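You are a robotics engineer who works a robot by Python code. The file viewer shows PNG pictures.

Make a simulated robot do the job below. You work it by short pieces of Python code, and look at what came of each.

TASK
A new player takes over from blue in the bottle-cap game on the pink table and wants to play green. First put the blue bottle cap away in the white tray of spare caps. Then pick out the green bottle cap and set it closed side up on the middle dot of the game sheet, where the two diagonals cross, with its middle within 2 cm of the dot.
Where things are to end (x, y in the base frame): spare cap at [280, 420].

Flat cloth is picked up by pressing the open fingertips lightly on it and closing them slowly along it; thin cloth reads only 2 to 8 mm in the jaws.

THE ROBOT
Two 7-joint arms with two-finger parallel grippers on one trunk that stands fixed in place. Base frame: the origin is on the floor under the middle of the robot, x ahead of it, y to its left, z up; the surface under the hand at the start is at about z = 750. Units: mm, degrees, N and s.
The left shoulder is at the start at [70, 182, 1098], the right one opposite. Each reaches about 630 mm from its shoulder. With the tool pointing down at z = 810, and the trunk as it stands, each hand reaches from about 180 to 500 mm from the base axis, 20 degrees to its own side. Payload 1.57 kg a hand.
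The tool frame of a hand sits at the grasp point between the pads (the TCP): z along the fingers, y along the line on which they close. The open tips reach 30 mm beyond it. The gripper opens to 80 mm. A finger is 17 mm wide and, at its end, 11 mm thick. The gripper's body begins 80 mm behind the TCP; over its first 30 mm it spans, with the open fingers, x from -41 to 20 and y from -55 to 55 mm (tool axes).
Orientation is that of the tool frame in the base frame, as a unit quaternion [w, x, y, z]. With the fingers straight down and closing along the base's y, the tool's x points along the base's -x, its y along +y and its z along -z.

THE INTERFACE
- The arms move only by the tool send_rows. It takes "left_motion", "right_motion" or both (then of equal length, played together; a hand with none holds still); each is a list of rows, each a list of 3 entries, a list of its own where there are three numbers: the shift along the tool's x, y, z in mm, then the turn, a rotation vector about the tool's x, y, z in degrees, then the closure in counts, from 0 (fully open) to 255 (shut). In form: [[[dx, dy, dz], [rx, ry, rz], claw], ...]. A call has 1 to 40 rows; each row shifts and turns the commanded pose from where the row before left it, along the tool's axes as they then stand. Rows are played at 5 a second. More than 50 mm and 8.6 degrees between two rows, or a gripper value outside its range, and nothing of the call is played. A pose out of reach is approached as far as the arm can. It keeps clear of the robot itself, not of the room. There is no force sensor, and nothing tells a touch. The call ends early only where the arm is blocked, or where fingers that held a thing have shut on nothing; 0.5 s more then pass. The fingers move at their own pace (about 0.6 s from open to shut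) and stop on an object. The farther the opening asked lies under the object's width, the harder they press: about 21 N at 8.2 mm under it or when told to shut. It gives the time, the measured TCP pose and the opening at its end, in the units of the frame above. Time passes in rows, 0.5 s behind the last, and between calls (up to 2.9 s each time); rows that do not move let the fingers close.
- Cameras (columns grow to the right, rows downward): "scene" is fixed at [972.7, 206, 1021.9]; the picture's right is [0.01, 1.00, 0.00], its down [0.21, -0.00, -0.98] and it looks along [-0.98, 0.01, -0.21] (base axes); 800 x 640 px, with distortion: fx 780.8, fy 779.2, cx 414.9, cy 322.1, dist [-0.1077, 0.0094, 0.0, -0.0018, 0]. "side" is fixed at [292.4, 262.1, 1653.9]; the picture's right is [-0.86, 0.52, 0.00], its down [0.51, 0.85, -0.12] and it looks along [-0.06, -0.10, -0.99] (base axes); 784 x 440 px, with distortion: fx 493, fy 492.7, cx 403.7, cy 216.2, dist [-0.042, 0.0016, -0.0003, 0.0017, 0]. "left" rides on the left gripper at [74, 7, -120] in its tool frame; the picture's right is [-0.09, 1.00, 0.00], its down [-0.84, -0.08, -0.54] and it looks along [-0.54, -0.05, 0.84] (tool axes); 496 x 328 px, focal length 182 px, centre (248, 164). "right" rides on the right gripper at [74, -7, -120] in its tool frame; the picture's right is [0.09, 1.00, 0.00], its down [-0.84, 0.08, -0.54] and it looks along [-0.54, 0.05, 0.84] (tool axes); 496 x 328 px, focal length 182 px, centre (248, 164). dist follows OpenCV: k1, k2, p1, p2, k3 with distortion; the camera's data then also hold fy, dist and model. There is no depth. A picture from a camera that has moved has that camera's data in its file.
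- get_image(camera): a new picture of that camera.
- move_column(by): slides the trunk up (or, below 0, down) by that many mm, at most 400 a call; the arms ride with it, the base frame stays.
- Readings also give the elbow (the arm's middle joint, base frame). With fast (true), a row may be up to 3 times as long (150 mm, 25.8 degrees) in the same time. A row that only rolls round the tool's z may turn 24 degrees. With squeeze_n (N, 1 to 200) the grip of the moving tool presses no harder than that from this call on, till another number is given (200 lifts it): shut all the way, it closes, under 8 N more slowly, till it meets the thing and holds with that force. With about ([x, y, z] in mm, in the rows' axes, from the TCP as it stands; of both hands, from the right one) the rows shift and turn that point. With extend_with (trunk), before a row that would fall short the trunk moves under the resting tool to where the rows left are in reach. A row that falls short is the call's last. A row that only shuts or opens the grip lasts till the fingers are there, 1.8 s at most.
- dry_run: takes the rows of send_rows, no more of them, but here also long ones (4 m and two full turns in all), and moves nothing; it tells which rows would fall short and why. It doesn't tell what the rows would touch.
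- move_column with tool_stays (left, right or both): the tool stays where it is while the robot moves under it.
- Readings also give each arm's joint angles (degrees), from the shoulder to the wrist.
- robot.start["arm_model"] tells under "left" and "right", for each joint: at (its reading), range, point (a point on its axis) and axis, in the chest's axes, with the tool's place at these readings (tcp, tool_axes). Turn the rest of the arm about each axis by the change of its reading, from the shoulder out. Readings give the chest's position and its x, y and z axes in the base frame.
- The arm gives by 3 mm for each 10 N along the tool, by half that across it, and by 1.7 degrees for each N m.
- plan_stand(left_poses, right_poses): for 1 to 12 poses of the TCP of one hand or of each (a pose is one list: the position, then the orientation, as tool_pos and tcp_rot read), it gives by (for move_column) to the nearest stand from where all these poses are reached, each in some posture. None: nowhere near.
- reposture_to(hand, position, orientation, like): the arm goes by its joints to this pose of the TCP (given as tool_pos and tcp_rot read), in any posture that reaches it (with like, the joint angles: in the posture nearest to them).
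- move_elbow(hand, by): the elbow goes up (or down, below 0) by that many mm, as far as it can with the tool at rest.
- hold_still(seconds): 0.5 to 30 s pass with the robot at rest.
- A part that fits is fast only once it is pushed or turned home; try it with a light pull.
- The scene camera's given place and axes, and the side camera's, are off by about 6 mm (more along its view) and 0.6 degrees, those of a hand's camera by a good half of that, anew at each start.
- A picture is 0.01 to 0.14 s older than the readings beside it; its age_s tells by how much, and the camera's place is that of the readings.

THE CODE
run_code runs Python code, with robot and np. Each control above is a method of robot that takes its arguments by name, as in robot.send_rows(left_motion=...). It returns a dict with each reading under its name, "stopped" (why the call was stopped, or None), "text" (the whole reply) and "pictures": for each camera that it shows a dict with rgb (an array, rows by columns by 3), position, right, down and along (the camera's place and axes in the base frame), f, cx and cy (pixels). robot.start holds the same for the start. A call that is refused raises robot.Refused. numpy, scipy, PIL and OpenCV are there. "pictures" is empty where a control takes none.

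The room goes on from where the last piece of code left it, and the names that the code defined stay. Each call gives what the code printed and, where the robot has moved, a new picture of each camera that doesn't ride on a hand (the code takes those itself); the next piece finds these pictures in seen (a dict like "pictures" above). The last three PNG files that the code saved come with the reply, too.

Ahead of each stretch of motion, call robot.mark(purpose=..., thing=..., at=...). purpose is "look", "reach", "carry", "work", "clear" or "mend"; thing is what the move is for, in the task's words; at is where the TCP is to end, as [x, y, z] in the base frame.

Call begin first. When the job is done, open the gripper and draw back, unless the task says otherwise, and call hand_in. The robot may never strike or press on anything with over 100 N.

Request:
begin()

```text
The code runs in /workdir/runs/start0.
t: 0.0
left_tool_pos: [161.2, 452.9, 988.3]
left_tcp_rot: [-0.001, 0.0, 1.0, 0.0]
left_finger_gap: 80.0
left_joint angles: [109.5, 19.4, 72.8, 101.7, 69.9, 96.0, 55.1]
left_elbow: [254.4, 274.3, 1170.0]
right_tool_pos: [328.3, 15.7, 1011.1]
right_tcp_rot: [-0.001, 0.0, 1.0, -0.001]
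right_finger_gap: 79.9
right_joint angles: [101.4, 2.6, -71.5, 82.7, -80.5, 110.0, -96.5]
right_elbow: [281.6, -170.6, 1148.8]
trunk travel left (down, up): [-736.0, 204.0]
chest position: [2.4, 1.9, 1099.0]
chest axes: [[1.0, 0.0004, -0.0023], [-0.0004, 1.0, -0.0019], [0.0023, 0.0019, 1.0]]
at 0 s; pictures: scene, side
```

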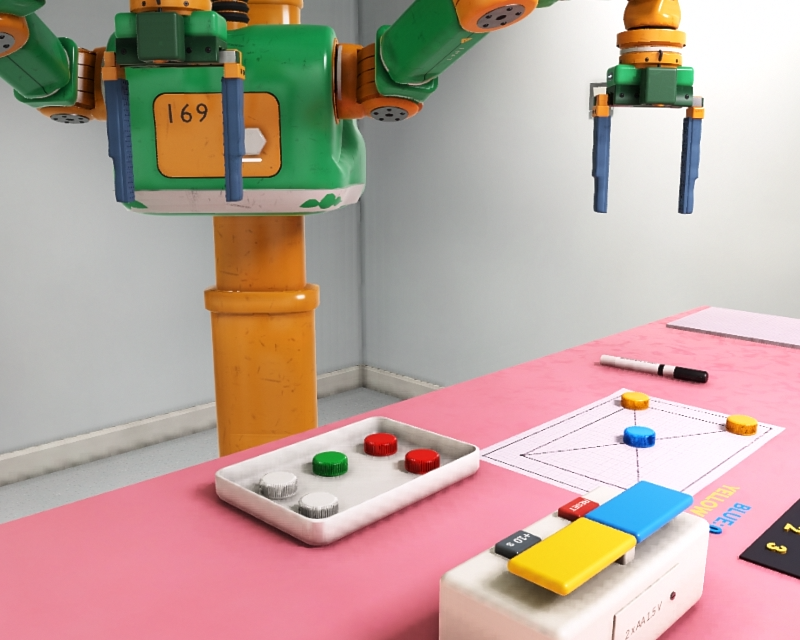

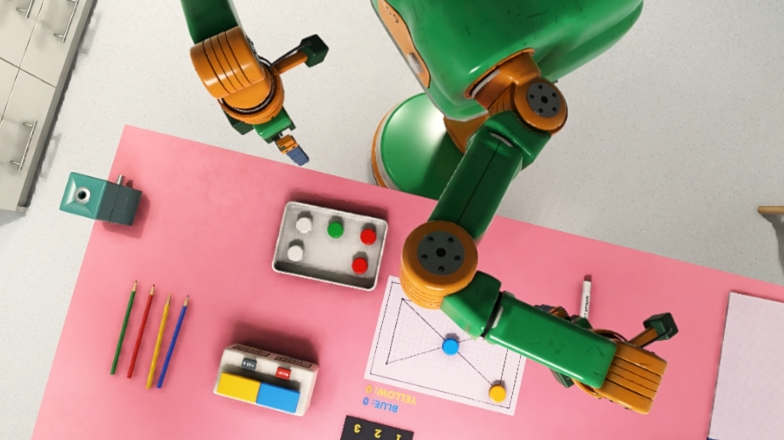

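```python
import cv2, json
from PIL import Image
print(robot.start.keys())
print(robot.start['arm_model'])
P={}
for c in ['scene','side','left','right']:
    r=robot.get_image(camera=c)
    p=r['pictures'][c]; P[c]=p
    print(c,{k:v for k,v in p.items() if k!='rgb'})
def crop(rgb,x0,y0,x1,y1,s,name):
    im=Image.fromarray(rgb[y0:y1,x0:x1]).resize(((x1-x0)*s,(y1-y0)*s),Image.BICUBIC); im.save(name)
crop(P['scene']['rgb'],200,370,800,560,3,'a.png')
crop(P['side']['rgb'],260,180,560,430,4,'b.png')
crop(P['left']['rgb'],0,0,496,328,3,'c.png')
```

```text
dict_keys(['stopped', 'text', 't', 'left_tool_pos', 'left_tcp_rot', 'left_finger_gap', 'left_joint angles', 'left_elbow', 'right_tool_pos', 'right_tcp_rot', 'right_finger_gap', 'right_joint angles', 'right_elbow', 'trunk travel left (down, up)', 'chest position', 'chest axes', 'pictures', 'arm_model'])
{'left': {'at': [109.46, 19.42, 72.84, 101.68, 69.94, 96.03, 55.05], 'range': [[-66.0, 170.0], [-23.0, 147.0], [-147.0, 147.0], [2.0, 144.0], [-164.0, 164.0], [-115.0, 115.0], [-172.0, 172.0]], 'point': [[67.5, 127.7, 0.2], [67.5, 179.9, 0.3], [125.7, 201.7, 21.1], [252.6, 272.6, 73.4], [233.5, 336.5, 87.9], [155.4, 448.3, 102.4], [155.6, 448.4, 47.4]], 'axis': [[0.0, -1.0, -0.0019], [-0.3353, -0.0018, 0.9421], [-0.8885, -0.3319, -0.3169], [-0.228, -0.28, 0.9325], [0.5699, -0.8149, -0.1054], [-0.8197, -0.5727, -0.0045], [-0.0035, -0.0029, 1.0]], 'slides': [False, False, False, False, False, False, False], 'tcp': [156.1, 448.9, -107.6], 'tool_axes': [[-1.0, 0.0001, -0.0035], [0.0001, 1.0, 0.0029], [0.0035, 0.0029, -1.0]]}, 'right': {'at': [101.42, 2.64, -71.5, 82.66, -80.53, 109.97, -96.46], 'range': [[-66.0, 170.0], [-23.0, 147.0], [-147.0, 147.0], [2.0, 144.0], [-164.0, 164.0], [-115.0, 115.0], [-172.0, 172.0]], 'point': [[67.5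, -131.9, -0.3], [67.5, -184.1, -0.4], [131.6, -187.2, 12.7], [280.8, -173.0, 50.5], [309.3, -116.6, 76.2], [323.6, 11.3, 123.4], [323.8, 11.5, 68.4]], 'axis': [[0.0, -1.0, -0.0019], [0.2003, 0.0019, -0.9797], [0.9787, -0.0464, 0.2], [-0.2043, -0.3188, 0.9256], [0.1044, 0.933, 0.3444], [-0.9937, 0.1123, -0.0029], [0.0032, 0.0026, -1.0]], 'slides': [False, False, False, False, False, False, False], 'tcp': [324.3, 11.9, -86.6], 'tool_axes': [[-1.0, -0.0003, -0.0032], [-0.0003, 1.0, 0.0026], [0.0032, 0.0026, -1.0]]}}
scene {'position': array([ 972.7,  206. , 1021.9]), 'right': array([0.0133, 0.9999, 0.    ]), 'down': array([ 0.2124, -0.0028, -0.9772]), 'along': array([-0.9771,  0.013 , -0.2124]), 'f': 780.8, 'cx': 414.9, 'cy': 322.1, 'fy': 779.2, 'dist': array([-0.1077,  0.0094,  0.    , -0.0018,  0.    ]), 'model': 'radial', 'age_s': 0.017}
side {'position': array([ 292.4,  262.1, 1653.9]), 'right': array([-0.8565,  0.5161,  0.    ]), 'down': array([ 0.5126,  0.8507, -0.1164]), 'along': array([-0.0601, -0.0997, -0.9932]), 'f': 493.0, 'cx': 403.7, 'cy': 216.2, 'fy': 492.7, 'dist': array([-0.042 ,  0.0016, -0.0003,  0.0017,  0.    ]), 'model': 'radial', 'age_s': 0.049}
left {'position': array([  86.3,  459. , 1107.6]), 'right': array([ 9.220e-02,  9.958e-01, -3.000e-04]), 'down': array([ 0.8374, -0.0774,  0.5412]), 'along': array([ 0.5388, -0.0501, -0.8409]), 'f': 182.3, 'cx': 248.0, 'cy': 164.0, 'age_s': 0.039}
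right {'position': array([ 254.3,    8.7, 1131.5]), 'right': array([-0.0933,  0.9957, -0.001 ]), 'down': array([0.8367, 0.0789, 0.5421]), 'along': array([ 0.5397,  0.0497, -0.8404]), 'f': 182.3, 'cx': 248.0, 'cy': 164.0, 'age_s': 0.026}
at 0 s; pictures: a.png, b.png, c.png
```

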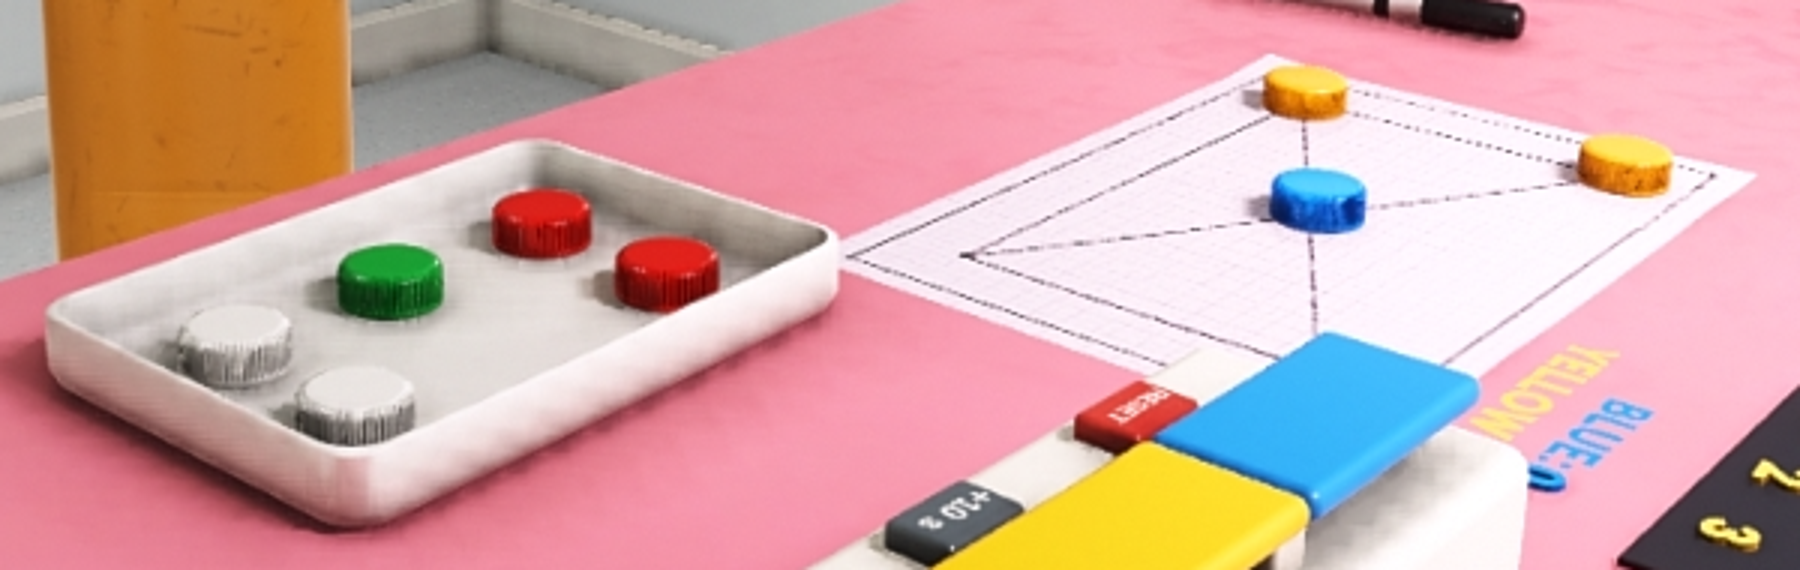

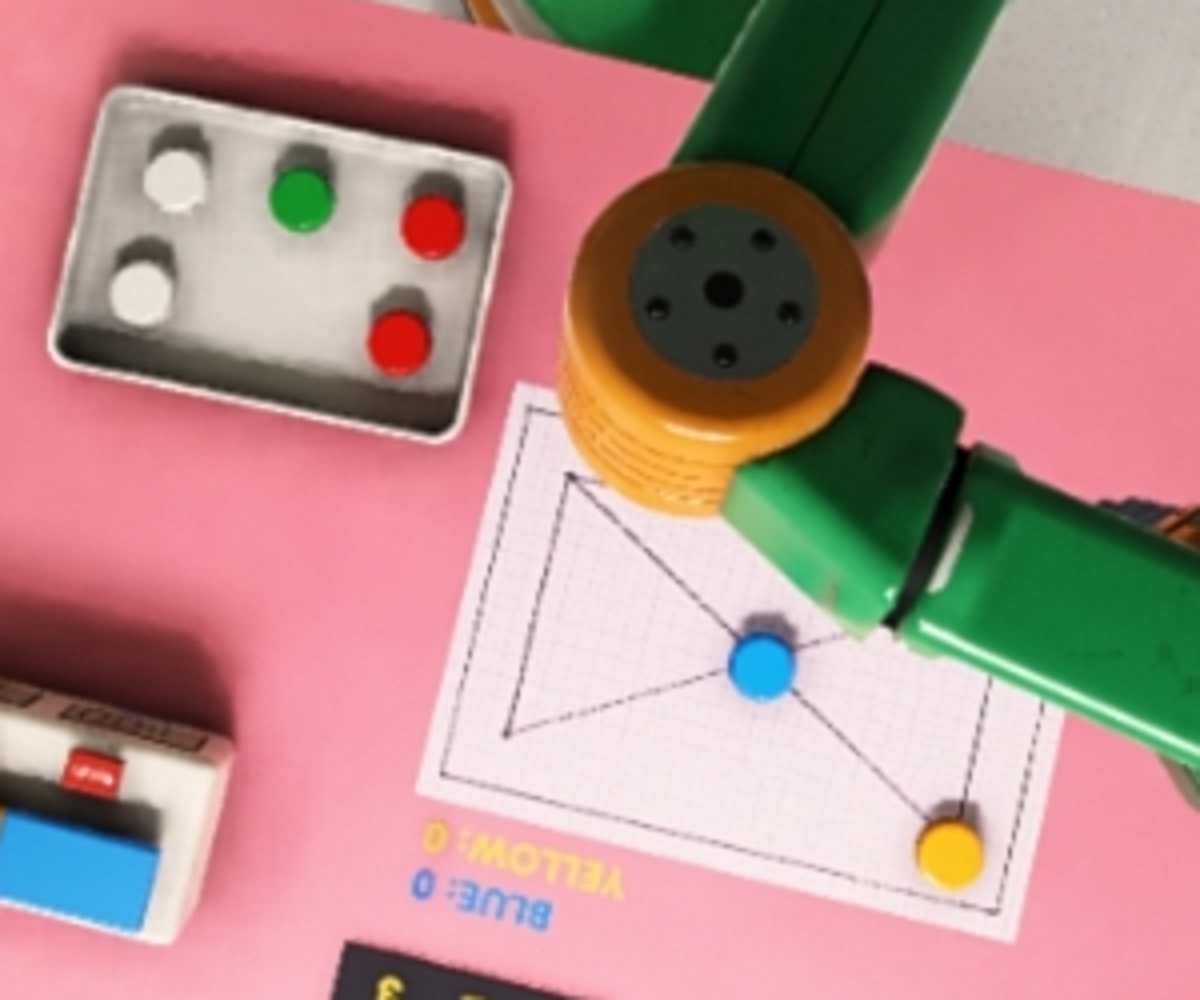

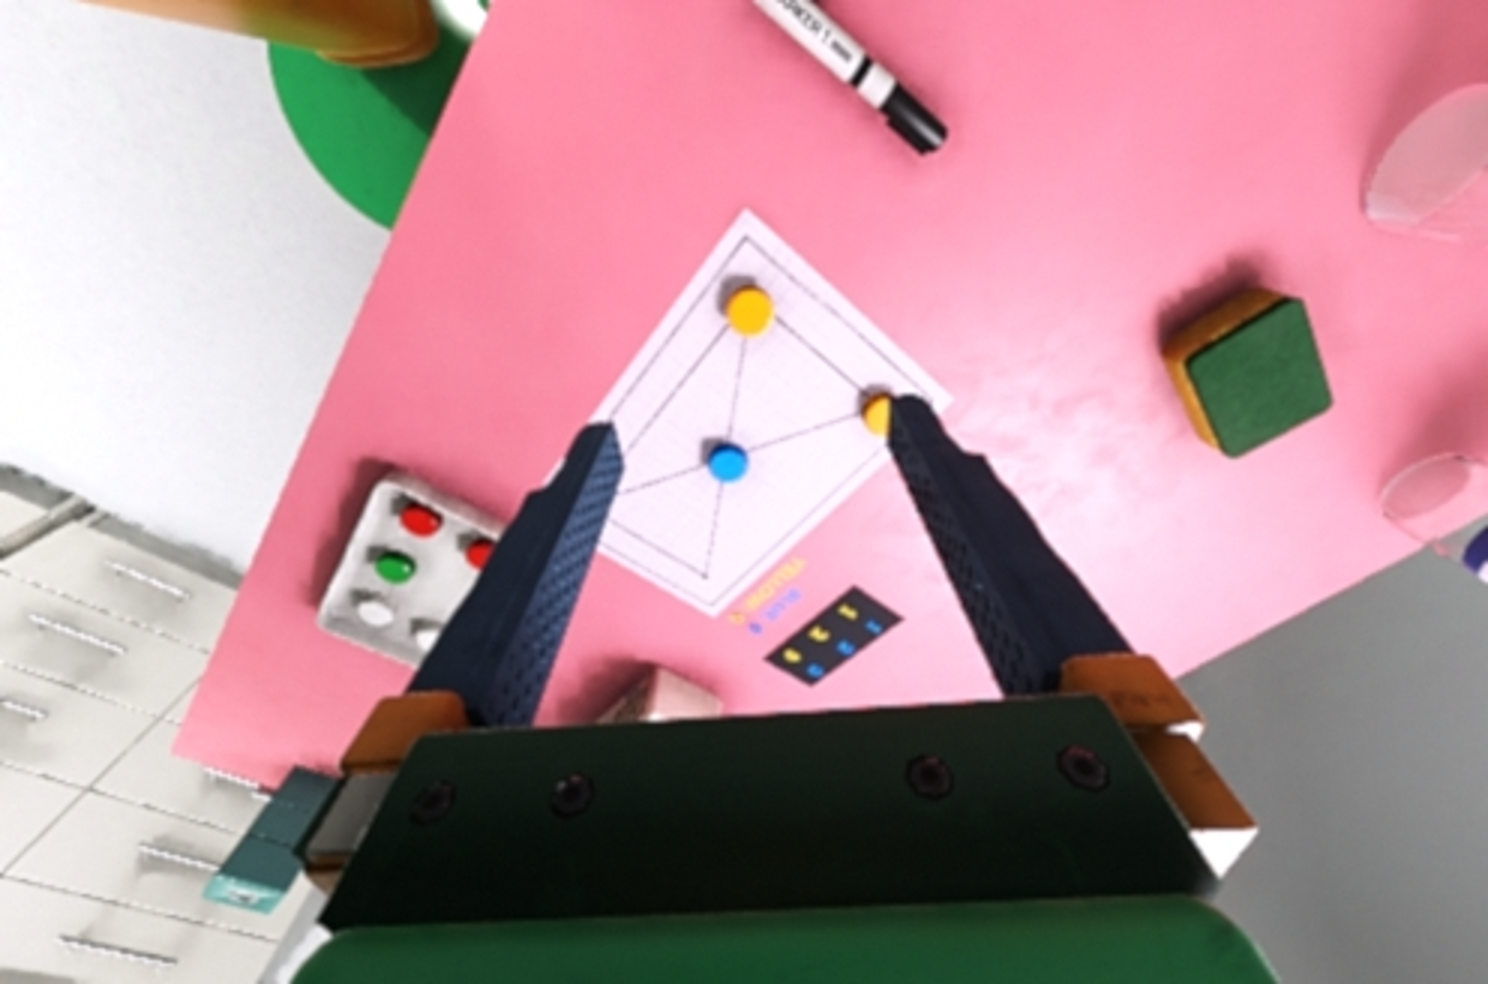

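```python
def ray(p,u,v):
    fy=p.get('fy',p['f'])
    if 'dist' in p:
        K=np.array([[p['f'],0,p['cx']],[0,fy,p['cy']],[0,0,1]])
        x,y=cv2.undistortPoints(np.array([[[u,v]]],float),K,np.array(p['dist'],float))[0,0]
    else: x,y=(u-p['cx'])/p['f'],(v-p['cy'])/fy
    d=x*np.array(p['right'])+y*np.array(p['down'])+np.array(p['along'])
    return np.array(p['position'],float),d/np.linalg.norm(d)
def onz(p,u,v,z):
    o,d=ray(p,u,v); return o+d*(z-o[2])/d[2]
def proj(p,X):
    X=np.array(X,float)-p['position']
    c=np.array([X@p['right'],X@p['down'],X@p['along']]); x,y=c[0]/c[2],c[1]/c[2]
    if 'dist' in p:
        k1,k2,p1,p2,k3=p['dist']; r2=x*x+y*y; k=1+k1*r2+k2*r2*r2+k3*r2**3
        x,y=x*k+2*p1*x*y+p2*(r2+2*x*x), y*k+p1*(r2+2*y*y)+2*p2*x*y
    return np.array([p['f']*x+p['cx'],p.get('fy',p['f'])*y+p['cy']])
def tri(obs):
    A=np.zeros((3,3));b=np.zeros(3);R=[]
    for p,u,v in obs:
        o,d=ray(p,u,v);M=np.eye(3)-np.outer(d,d);A+=M;b+=M@o;R.append((o,M))
    X=np.linalg.solve(A,b)
    return X.round(1),[round(float(np.linalg.norm(M@(X-o))),1) for o,M in R]
sc=lambda x,y:(P['scene'],200+x/3-.33,370+y/3-.33)
sd=lambda x,y:(P['side'],260+x/4-.375,180+y/4-.375)
lf=lambda x,y:(P['left'],x/3-.33,y/3-.33)
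F={'blue':[sc(1319,187),sd(762,667),lf(728,463)],
'green':[sc(391,264),sd(302,200),lf(393,567)],
'red1':[sc(542,208),sd(433,227),lf(419,520)],
'red2':[sc(668,258),sd(399,343)],
'white1':[sc(235,327),sd(175,181),lf(373,612)],
'white2':[sc(356,390),sd(142,294)],
'yellow1':[sc(1305,82),lf(750,311)],
'yellow2':[sc(1626,151),sd(950,854)],
'dotA':[sc(968,256),sd(571,476)],
'dotB':[sd(507,736),lf(706,577)],
'sheetc1':[sc(1756,175),sd(1014,942),lf(953,402)],
'sheetc2':[sc(1270,54),lf(747,207)],
'sheetc3':[sd(416,792),lf(714,617)],
'tray1':[sc(535,141),sd(506,165)],
'tray2':[sc(834,233),sd(452,438)],
'tray3':[sc(350,455),sd(54,355)],
'tray4':[sc(49,312),sd(110,91)],
}
for k,o in F.items():
    print(k,tri(o),[onz(*x,762 if k[:3] not in('dot','she') else 750).round(1)[:2] for x in o])
crop(P['right']['rgb'],0,0,496,328,3,'c.png')
```

```text
blue (array([285.1, 423.4, 761.6]), [5.5, 9.6, 6.0]) [array([276.4, 430.3]), array([288. , 414.1]), array([280.8, 428.5])]
green (array([354.7, 138.4, 766.3]), [5.5, 8.9, 6.5]) [array([334.1, 140.5]), array([357.9, 129.3]), array([353.2, 143.1])]
red1 (array([310.4, 179.7, 766.3]), [5.5, 8.9, 6.3]) [array([288.7, 183. ]), array([313.1, 170.6]), array([309.3, 184.1])]
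red2 (array([352.6, 214.5, 771.5]), [6.1, 6.1]) [array([330.2, 221.1]), array([353. , 207.8])]
white1 (array([400. , 101.2, 767.8]), [5.2, 8.4, 5.6]) [array([379.3, 102.1]), array([403.3,  91.8]), array([401. , 103.2])]
white2 (array([439.6, 136.1, 772.4]), [5.7, 5.7]) [array([419.1, 139.3]), array([441.7, 128.8])]
yellow1 (array([174.2, 454.5, 764.3]), [0.7, 0.7]) [array([167.1, 457.5]), array([174.6, 453.8])]
yellow2 (array([262. , 531. , 766.5]), [6.7, 6.7]) [array([246.8, 545.2]), array([259.7, 525.8])]
dotA (array([318.2, 304.9, 757. ]), [6.2, 6.2]) [array([301., 314.]), array([317.5, 299. ])]
dotB (array([405.1, 389.6, 738.8]), [5.3, 5.3]) [array([401.7, 383.1]), array([398.2, 396.2])]
sheetc1 (array([253.9, 584.5, 753.2]), [4.6, 8.6, 5.0]) [array([240. , 596.3]), array([255.3, 576.6]), array([253.2, 590.2])]
sheetc2 (array([118. , 457.7, 757.7]), [0.5, 0.5]) [array([ 93.3, 465.5]), array([118.5, 457.1])]
sheetc3 (array([453.1, 390.2, 740.4]), [6.0, 6.0]) [array([449.2, 383.2]), array([446.5, 397.2])]
tray1 (array([270.7, 172.9, 778.5]), [7.6, 7.6]) [array([225.7, 178.8]), array([270.2, 163.4])]
tray2 (array([353.5, 262. , 778.8]), [5.3, 5.3]) [array([311.3, 271.5]), array([354.2, 256.6])]
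tray3 (array([485.7, 140. , 777.9]), [5.5, 5.5]) [array([455.5, 141.7]), array([489.7, 132.1])]
tray4 (array([405.1,  51.4, 778.7]), [6.7, 6.7]) [array([369.4,  48.8]), array([408.4,  40.4])]
at 0 s; pictures: c.png
```

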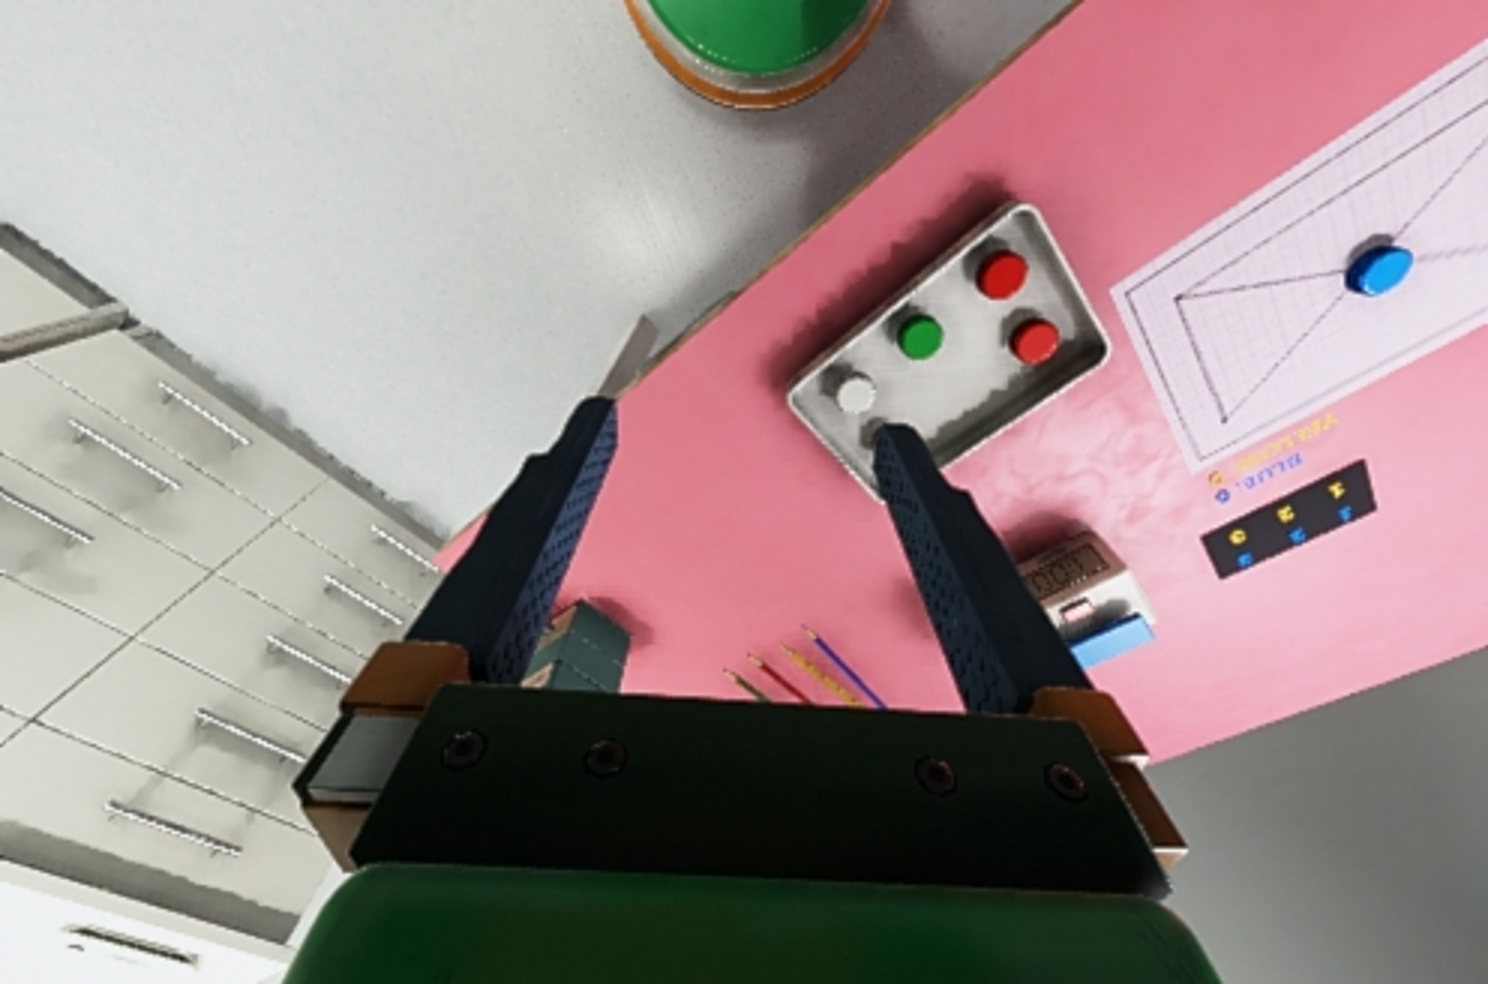

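```python
from scipy.optimize import least_squares
from scipy.spatial.transform import Rotation as Rot
S=lambda x,y:('scene',200+x/3-.5,370+y/3-.5)
D=lambda x,y:('side',260+x/4-.5,180+y/4-.5)
L=lambda x,y:('left',x/3-.5,y/3-.5)
Rr=lambda x,y:('right',x/3-.5,y/3-.5)
OBS={'blue':[S(1319,187),D(762,667),L(728,463),Rr(1385,270)],
'green':[S(391,264),D(302,200),L(393,567),Rr(921,337)],
'red1':[S(542,208),D(433,227),L(419,520),Rr(1004,275)],
'red2':[S(668,258),D(399,343),Rr(1037,342)],
'white1':[S(235,327),D(175,181),L(373,612),Rr(856,393)],
'white2':[S(356,390),D(142,294)],
'yellow1':[S(1305,82),L(750,311)],
'yellow2':[S(1626,151),D(950,854)],
'p_dotA':[S(968,256),D(571,476),Rr(1178,298)],
'p_dotB':[D(507,736),L(706,577),Rr(1225,422)],
'p_c1':[S(1756,175),D(1014,942),L(953,402)],
'p_c2':[S(1270,54),L(747,207)],
'p_c3':[D(416,792),L(714,617),Rr(1197,473)],
'p_c4':[D(518,381),Rr(1110,290)],
'p_f1':[S(1716,176),D(996,912)],
'p_f3':[D(442,774),L(712,605),Rr(1204,459)],
'p_f4':[S(847,258),D(530,408),Rr(1127,292)],
'tray1':[S(535,141),D(503,165),Rr(1024,205)],
'tray2':[S(832,233),D(452,436),Rr(1109,355)],
'tray3':[S(350,453),D(56,355)],
'tray4':[S(51,312),D(111,92),Rr(789,397),L(319,620)],
}
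def adj(p,d):
    q=dict(p); R=Rot.from_rotvec(np.radians(d[3:6])).as_matrix()
    q['position']=np.array(p['position'])+d[:3]
    for k in('right','down','along'): q[k]=R@np.array(p[k])
    return q
cams=['scene','side','left','right']; names=list(OBS)
X0=np.array([tri([(P[c],u,v) for c,u,v in OBS[n]])[0] for n in names])
def res(x):
    d=x[:24].reshape(4,6); zt=x[24]; X=x[25:].reshape(-1,3); r=[]
    Q={c:adj(P[c],d[i]) for i,c in enumerate(cams)}
    for i,c in enumerate(cams):
        s=1 if i<2 else .6
        r+=list(d[i,:3]/(4.5*s))+list(d[i,3:]/(.4*s))
    r.append((zt-750)/5)
    for n,Xi in zip(names,X):
        for c,u,v in OBS[n]: r+=list((proj(Q[c],Xi)-[u,v])/(1.2 if n[:4]=='tray' else .5))
        if n[:2]=='p_': r.append((Xi[2]-zt)/.2)
    return np.array(r)
sol=least_squares(res,np.r_[np.zeros(24),750,X0.ravel()])
print(sol.cost, sol.x[:24].reshape(4,6).round(2), sol.x[24])
XX=dict(zip(names,sol.x[25:].reshape(-1,3)))
Q={c:adj(P[c],sol.x[6*i:6*i+6]) for i,c in enumerate(cams)}
for n in names: print(n,XX[n].round(1),[(proj(Q[c],XX[n])-[u,v]).round(1) for c,u,v in OBS[n]])
print('dia',np.linalg.norm(onz(Q['scene'],*S(1270,187)[1:],XX['blue'][2])-onz(Q['scene'],*S(1367,187)[1:],XX['blue'][2])),np.linalg.norm(onz(Q['scene'],*S(338,264)[1:],XX['green'][2])-onz(Q['scene'],*S(444,264)[1:],XX['green'][2])))
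for s in(-1,1):
    print(proj(Q['scene'],[161.2,452.9+s*45,958.3]),proj(Q['scene'],[328.3,15.7+s*45,981.1]),proj(Q['left'],[161.2-8,452.9+s*40,958.3])*3)
crop(P['scene']['rgb'],560,60,740,240,5,'a.png')
```

```text
17.02887751515 [[ 1.63 -0.75  0.9   0.18 -0.69  0.31]
 [-1.83  3.76 -0.51  0.39  0.07 -0.14]
 [ 0.44 -1.73 -0.11 -0.14  0.06 -0.03]
 [-0.37  0.64  0.7  -0.12  0.09 -0.03]] 747.4984332460194
blue [284.8 424.9 757. ] [array([-0.1,  0.2]), array([ 0.4, -0.1]), array([-0. ,  0.7]), array([ 0.2, -0. ])]
green [354.2 138.5 761.3] [array([-0.1,  0.2]), array([ 0.1, -0.3]), array([-0.2,  0.3]), array([0.5, 0.1])]
red1 [309.9 179.9 761.1] [array([0.1, 0.1]), array([-0. , -0.1]), array([-0.1,  0.2]), array([ 0.1, -0.1])]
red2 [349.9 217.3 761.6] [array([-0.,  0.]), array([-0., -0.]), array([0.1, 0. ])]
white1 [399.2 101.4 762.2] [array([-0. , -0.1]), array([ 0.2, -0.2]), array([ 0.2, -0.4]), array([-0.1,  0.6])]
white2 [438.1 138.1 762.9] [array([0.1, 0. ]), array([-0.1, -0.1])]
yellow1 [176.  451.2 756. ] [array([-0.1, -0. ]), array([0.2, 0. ])]
yellow2 [257.4 537.5 758.2] [array([-0.1,  0. ]), array([0.1, 0.2])]
p_dotA [315.2 308.7 747.5] [array([-0. , -0.1]), array([-0.2,  0.1]), array([ 0.1, -0.1])]
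p_dotB [399.8 392.6 747.5] [array([-0.3, -0. ]), array([-0. ,  0.1]), array([ 0.3, -0.2])]
p_c1 [253.  587.2 747.5] [array([ 0.3, -0.1]), array([-0.2, -0.3]), array([-0.2, -0.3])]
p_c2 [118.2 454.4 747.6] [array([-0.1,  0.5]), array([ 0.1, -0.2])]
p_c3 [446.5 393.8 747.5] [array([0.5, 0.3]), array([-0. , -0.4]), array([-0.7,  0.3])]
p_c4 [313.9 259.8 747.5] [array([-0.3,  0.3]), array([-0.1, -0.5])]
p_f1 [253.1 572.5 747.5] [array([ 0. , -0.2]), array([-0.1,  0. ])]
p_f3 [432.8 392.9 747.5] [array([0.3, 0.3]), array([-0.3, -0. ]), array([-0.4, -0. ])]
p_f4 [315.2 272.2 747.4] [array([ 0.2, -0.5]), array([-0.3, -0.2]), array([-0.1,  0.1])]
tray1 [269.3 175.4 767.9] [array([-0.9,  0. ]), array([0.3, 1.4]), array([ 0.4, -0.3])]
tray2 [351.  264.2 769.6] [array([ 0.3, -0. ]), array([-0.7, -0.3]), array([ 0.1, -0.4])]
tray3 [483.9 142.  769.1] [array([0.2, 0. ]), array([-0.3, -0.4])]
tray4 [402.9  53.2 767.6] [array([-0.2,  0.1]), array([0.7, 0.2]), array([ 0. , -0.1]), array([0. , 0.7])]
dia 31.268661970958068 30.11924138984558
[602.31181592 208.38511861] [125.63759616 196.31354876] [618.31721514 419.93892341]
[686.01074889 209.46584348] [232.88904125 195.52675405] [888.32073467 397.06163914]
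at 0 s; pictures: a.png
```

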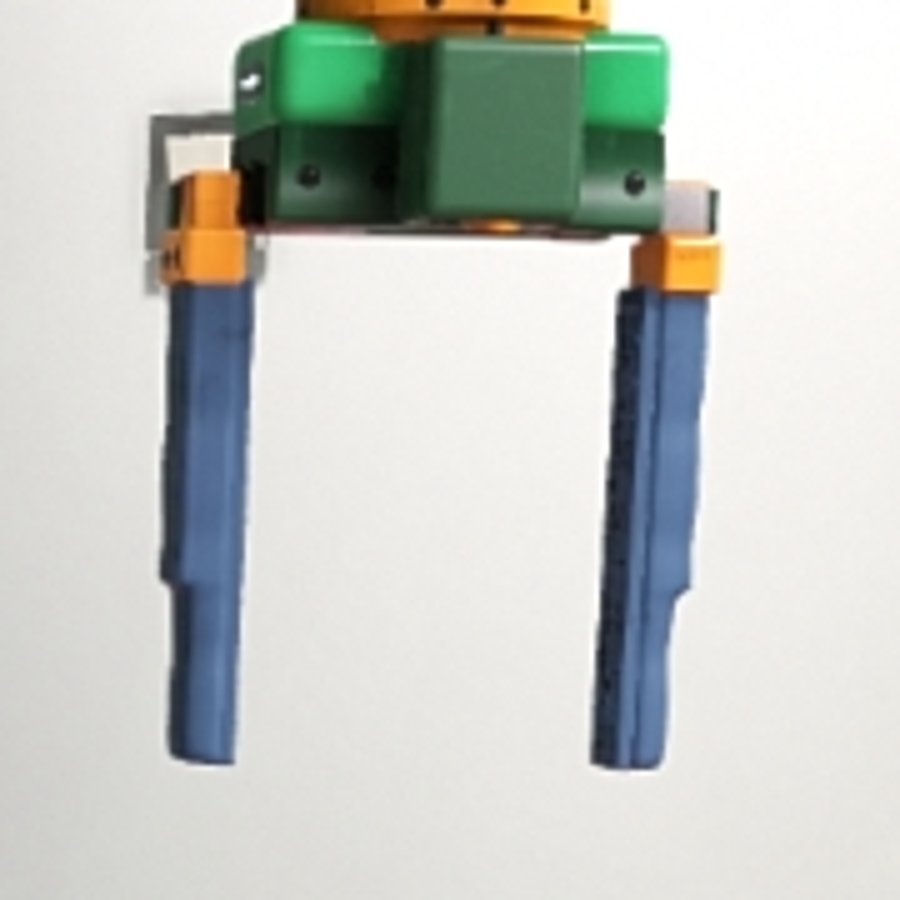

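```python
crop(P['scene']['rgb'],90,150,270,230,8,'a.png')
crop(P['scene']['rgb'],590,410,690,460,12,'b.png')
crop(P['scene']['rgb'],280,430,410,490,12,'c.png')
```

```text
at 0 s; pictures: a.png, b.png, c.png
```

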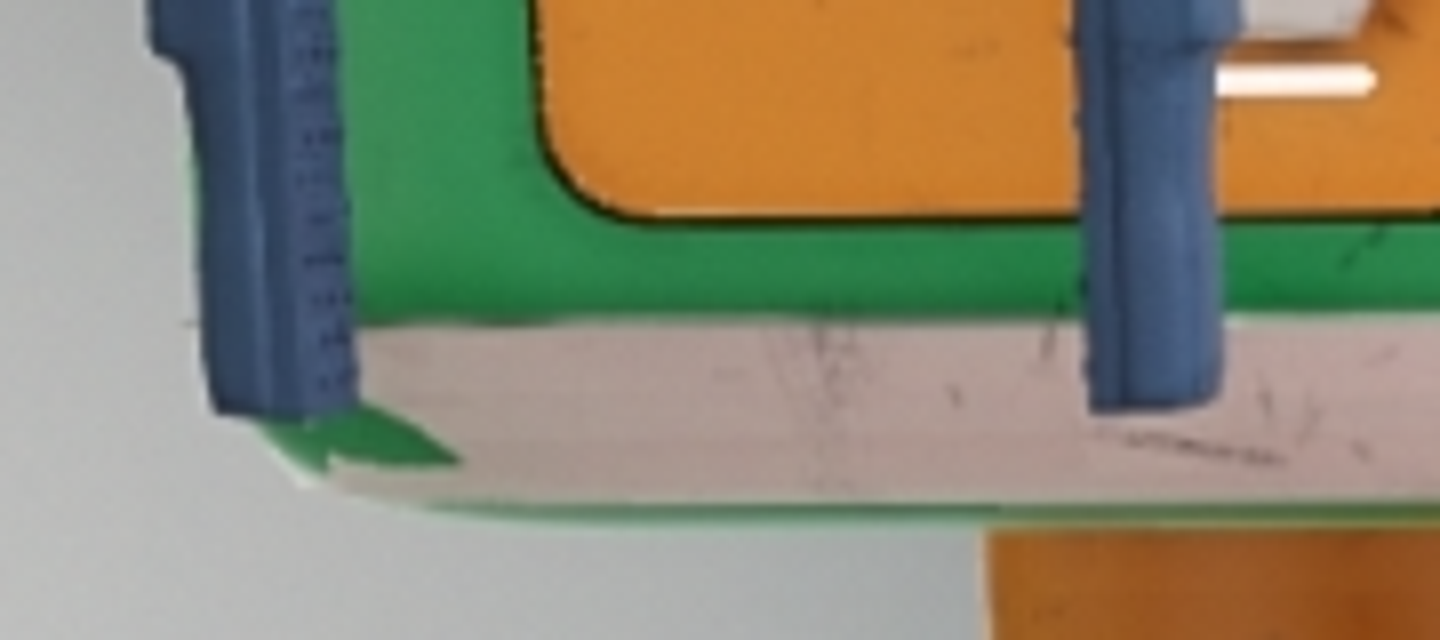

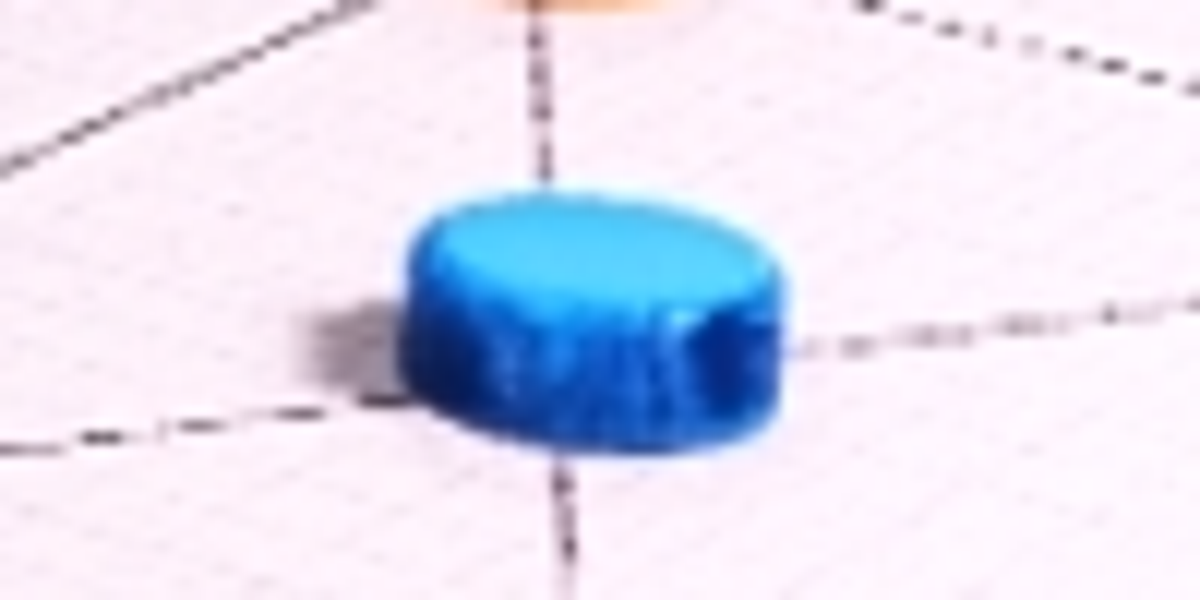

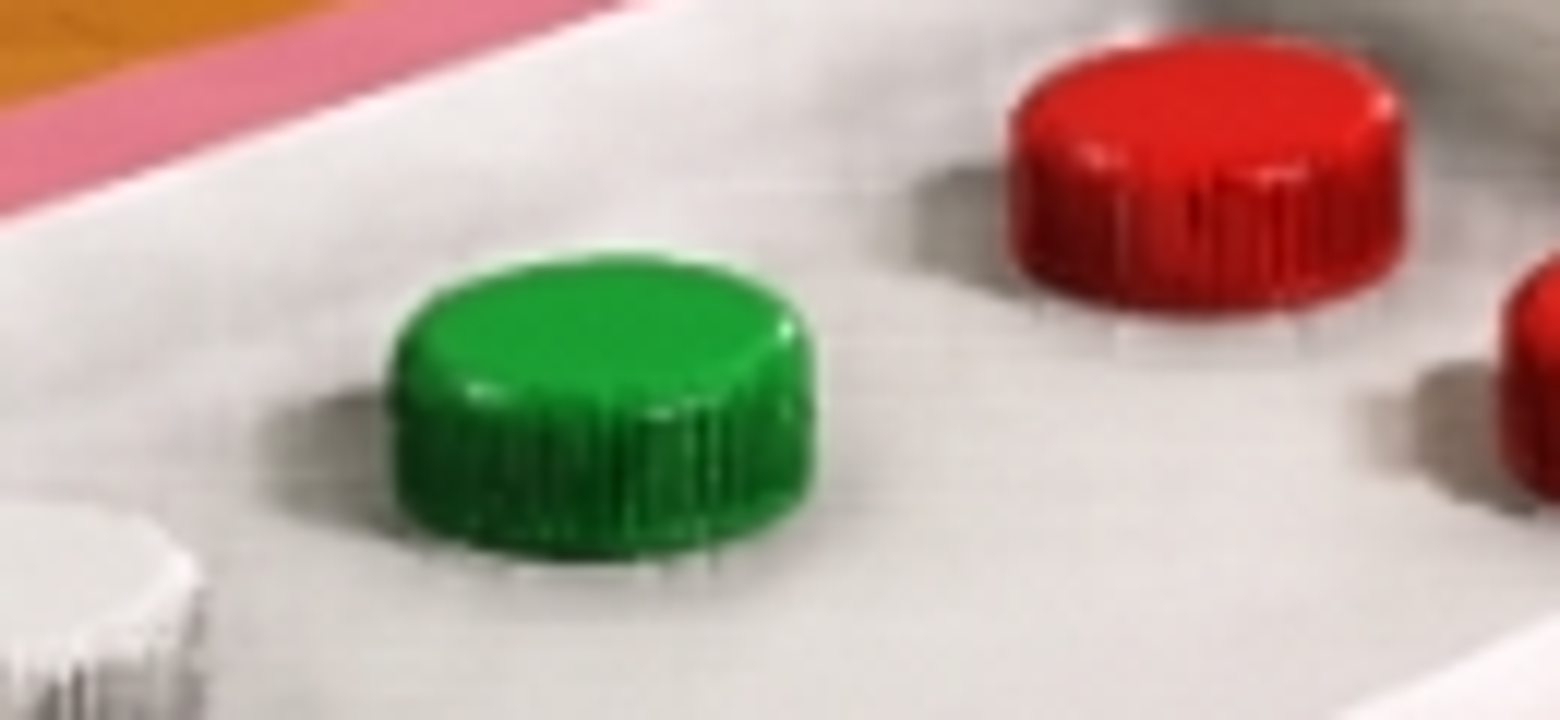

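```python
KN=[([161.2,452.9-45,958.3],(600.1,211.4)),([161.2,452.9+45,958.3],(685.2,212.6)),
    ([328.3,15.7-45,981.1],(90+287/8-.5,150+413/8-.5)),([328.3,15.7+45,981.1],(90+1153/8-.5,150+406/8-.5))]
def res2(x):
    q=adj(P['scene'],x[:6])
    return np.r_[res(x),np.concatenate([(proj(q,X)-uv)/1.0 for X,uv in KN])]
sol=least_squares(res2,sol.x)
print(sol.cost, sol.x[:24].reshape(4,6).round(2), sol.x[24])
XX=dict(zip(names,sol.x[25:].reshape(-1,3)))
Q={c:adj(P[c],sol.x[6*i:6*i+6]) for i,c in enumerate(cams)}
for n in names: print(n,XX[n].round(1))
print([(proj(Q['scene'],X)-uv).round(1) for X,uv in KN])
print('centre',(XX['p_c1']+XX['p_c4'])/2,(XX['p_c2']+XX['p_c3'])/2,(XX['p_f1']+XX['p_f4'])/2)
for a,b in(('tray1','tray2'),('tray4','tray3'),('tray4','tray1'),('tray3','tray2')):
    v=XX[b]-XX[a];print(a,b,np.linalg.norm(v),np.degrees(np.arctan2(v[1],v[0])))
def Rdown(yaw): return Rot.from_euler('z',yaw,degrees=True)*Rot.from_quat([0,1,0,0])
def wq(R): q=R.as_quat(); return [float(q[3]),*map(float,q[:3])]
for yaw in (0,-42,48):
    print(yaw,robot.plan_stand(left_poses=[[284,424,781]+wq(Rdown(yaw)),[394,178,785]+wq(Rdown(yaw)),[354,138,785]+wq(Rdown(yaw))])['text'])
```

```text
20.250775611965803 [[ 3.01 -0.18  3.11  0.08 -0.58  0.3 ]
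 [-1.65  3.75  1.66  0.41  0.05 -0.24]
 [ 0.88 -1.35  2.2  -0.16 -0.02 -0.09]
 [-0.03  0.88  2.47 -0.04  0.06 -0.09]] 750.6084007618222
blue [285.6 425.  760. ]
green [354.5 138.7 764.5]
red1 [310.4 180.2 764.4]
red2 [350.4 217.5 764.7]
white1 [399.4 101.6 765.4]
white2 [438.4 138.2 765.9]
yellow1 [176.8 451.4 759.2]
yellow2 [258.5 537.6 761.2]
p_dotA [315.8 309.  750.6]
p_dotB [400.4 392.6 750.6]
p_c1 [254.2 587.2 750.6]
p_c2 [119.1 454.6 750.7]
p_c3 [447.1 393.7 750.6]
p_c4 [314.5 259.9 750.6]
p_f1 [254.3 572.6 750.6]
p_f3 [433.4 392.9 750.6]
p_f4 [315.7 272.5 750.5]
tray1 [269.9 175.7 771.4]
tray2 [351.5 264.4 772.7]
tray3 [484.1 142.1 772. ]
tray4 [403.1  53.3 770.8]
[array([1.2, 0.1]), array([-0.4, -0.2]), array([ 0.4, -0.3]), array([-0.9, -0.3])]
centre [284.33829117 423.58160656 750.60436565] [283.09964054 424.16009243 750.67387612] [285.00393004 422.51575434 750.55268695]
tray1 tray2 120.57015708686741 47.38534723004722
tray4 tray3 120.19401294316272 47.630257078326906
tray4 tray1 180.87134131124247 137.43255765816022
tray3 tray2 180.3583837335359 137.31350912120826
0 by: 0.0
-42 by: 0.0
48 by: 0.0
at 0 s; pictures: scene, side
```

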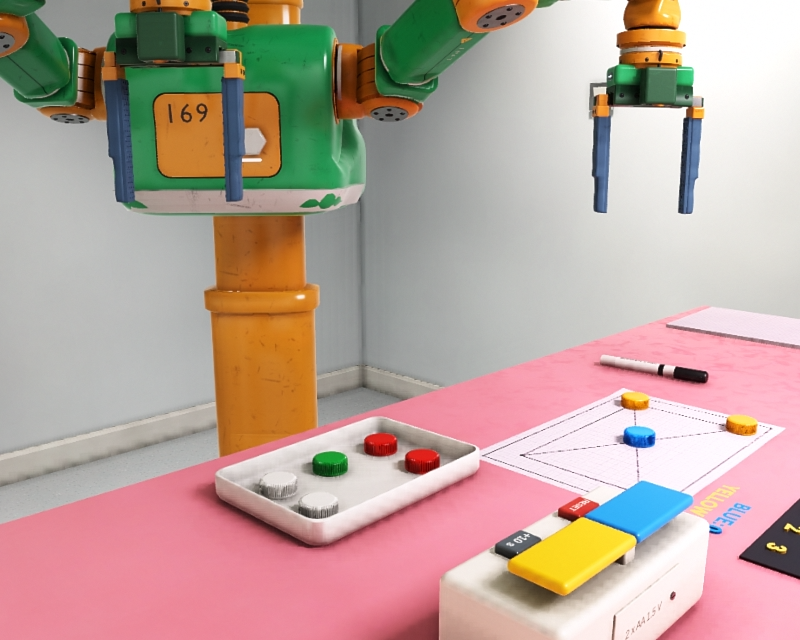

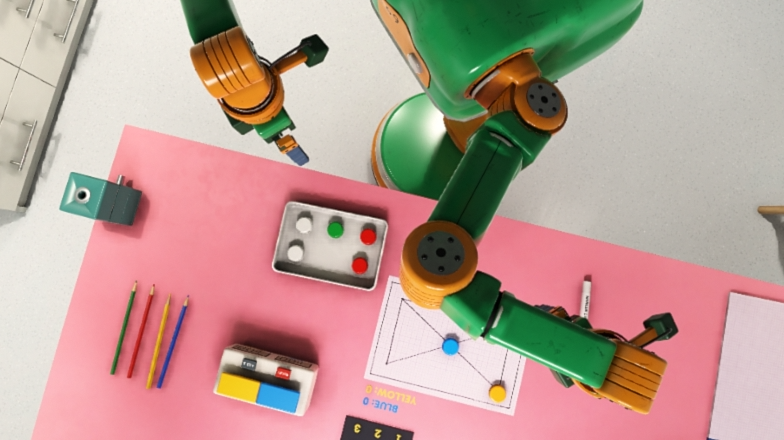

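```python
st=dict(robot.start)
def cur():
    q=st['left_tcp_rot']; return np.array(st['left_tool_pos'],float),Rot.from_quat([q[1],q[2],q[3],q[0]])
def cnt(g): return int(round(255*(1-g/80)))
def rows_from(poses,p0=None,R0=None):
    if p0 is None: p0,R0=cur()
    rows=[]
    for p,R,c in poses:
        d=R0.inv().apply(np.array(p,float)-p0); r=(R0.inv()*R).as_rotvec(degrees=True)
        rows.append([[float(v) for v in d],[float(v) for v in r],int(c)]); p0,R0=np.array(p,float),R
    return rows
def bez(ctrl,n,ease=True):
    ctrl=np.array(ctrl,float); t=np.linspace(0,1,400)[:,None]; pts=[np.tile(c,(400,1)) for c in ctrl]
    while len(pts)>1: pts=[a*(1-t)+b*t for a,b in zip(pts,pts[1:])]
    C=pts[0]; s=np.r_[0,np.cumsum(np.linalg.norm(np.diff(C,axis=0),axis=1))]; s/=s[-1]
    u=np.arange(1,n+1)/n
    if ease: u=.3*u+.7*(3*u*u-2*u**3)
    return np.array([np.interp(u,s,C[:,k]) for k in range(3)]).T,u
YAW=25
p0,R0=cur()
pts,u=bez([p0,[250,432,930],[284.5,424,880],[284.5,424,825]],8)
seg1=[(p,Rdown(YAW*k),cnt(80-30*k)) for p,k in zip(pts,u)]
R=Rdown(YAW)
allp=seg1+[(p,R,110) for p in ([284.5,424,782.5],[284.5,424,830],[340,300,850],[394,178,830],[394,178,786],[394,178,825],[354.5,138.7,825],[354.5,138.7,786],[354.5,138.7,835],[320,280,850],[284,424,825],[284,424,782.5],[284,424,850],[240,440,930])]
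r=robot.dry_run(left_motion=rows_from(allp)); print(r['text'])
print(np.round([x[0] for x in rows_from(seg1)],1))
```

```text
left hand would fall short: row 12, 13, 14, 15, 16, 17, 18 (row 12: the arm would meet the robot's body; short by 44.0 mm and 0.0 degrees; another posture of the arm reaches the last pose; with extend_with the robot looks for a place from which the rows are in reach)
[[-11.9  -2.8   8. ]
 [-20.   -5.3  14.4]
 [-24.2  -7.8  19.9]
 [-24.1  -9.5  24.7]
 [-19.8  -9.5  28.2]
 [-12.2  -7.   29. ]
 [ -4.7  -3.1  24.5]
 [ -0.7  -0.5  14.5]]
at 0 s; pictures: scene, side
```

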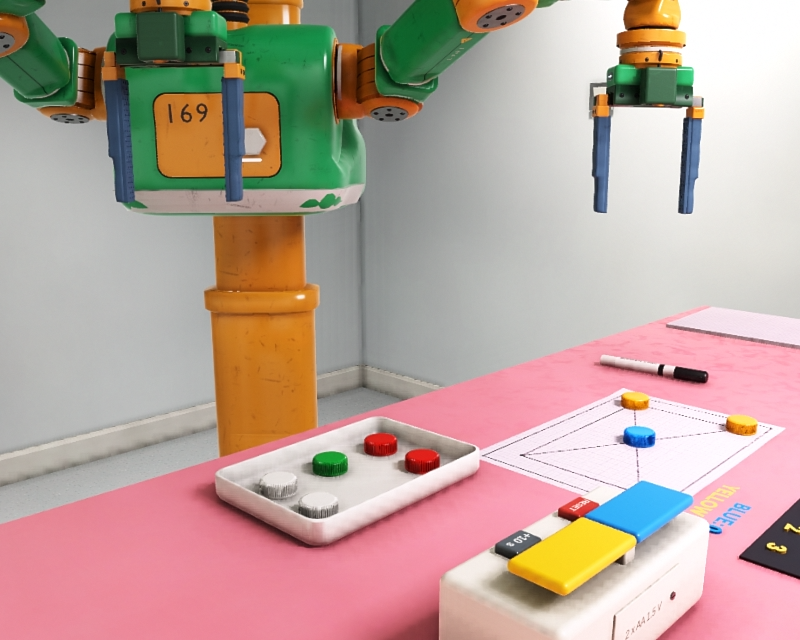

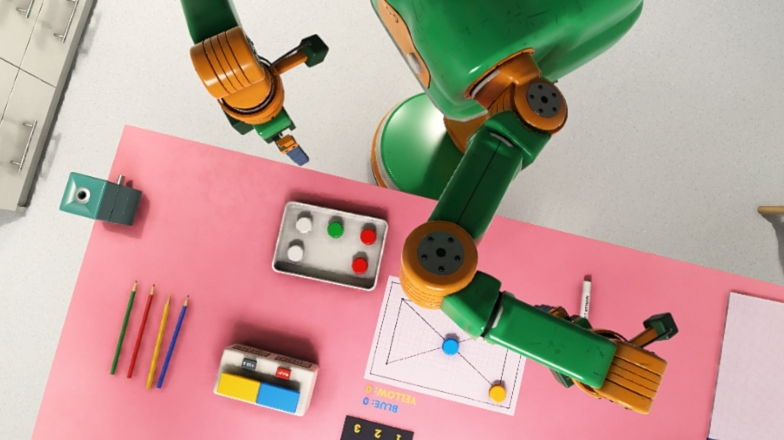

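```python
WP=([284.5,424,782.5],[284.5,424,830],[340,300,850],[394,178,830],[394,178,786],[394,178,825],[354.5,138.7,825],[354.5,138.7,786],[354.5,138.7,835],[320,280,850],[284,424,825],[284,424,782.5],[284,424,850],[240,440,930])
def test(yaw,rshift=None):
    pts,u=bez([p0,[250,432,930],[284.5,424,880],[284.5,424,825]],8)
    s=[(p,Rdown(yaw*k),100) for p,k in zip(pts,u)]+[(p,Rdown(yaw),110) for p in WP]
    rows=rows_from(s); kw={}
    if rshift is not None:
        kw['right_motion']=[[[-rshift[0]/8,rshift[1]/8,-rshift[2]/8] if i<8 else [0,0,0],[0,0,0],0] for i in range(len(rows))]
    print(yaw,rshift,robot.dry_run(left_motion=rows,**kw)['text'])
test(25,[0,-150,0]);test(25,[0,-80,0]);test(0);test(47);test(-42);test(-133)
```

```text
25 [0, -150, 0] left hand would fall short: row 12, 13, 14, 15, 16, 17, 18 (row 12: the arm would meet the robot's body; short by 44.0 mm and 0.0 degrees; another posture of the arm reaches the last pose; with extend_with the robot looks for a place from which the rows are in reach)
25 [0, -80, 0] left hand would fall short: row 12, 13, 14, 15, 16, 17, 18 (row 12: the arm would meet the robot's body; short by 44.0 mm and 0.0 degrees; another posture of the arm reaches the last pose; with extend_with the robot looks for a place from which the rows are in reach)
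0 None left hand would fall short: row 12, 13, 14, 15, 16, 17, 18 (row 12: the arm would meet the robot's body; short by 45.0 mm and 0.0 degrees; another posture of the arm reaches the last pose; with extend_with the robot looks for a place from which the rows are in reach)
47 None left hand would fall short: row 12, 13, 14, 15, 16, 17, 18 (row 12: the arm would meet the robot's body; short by 55.0 mm and 0.0 degrees; another posture of the arm reaches the last pose; with extend_with the robot looks for a place from which the rows are in reach)
-42 None left hand would fall short: row 12, 13, 14, 15, 16, 17, 18 (row 12: the arm would meet the robot's body; short by 46.0 mm and 0.0 degrees; another posture of the arm reaches the last pose; with extend_with the robot looks for a place from which the rows are in reach)
-133 None left hand would fall short: row 12, 13, 14, 15, 16, 17, 18 (row 12: the arm would meet the robot's body; short by 44.0 mm and 0.0 degrees; another posture of the arm reaches the last pose; with extend_with the robot looks for a place from which the rows are in reach)
at 0 s; pictures: scene, side
```

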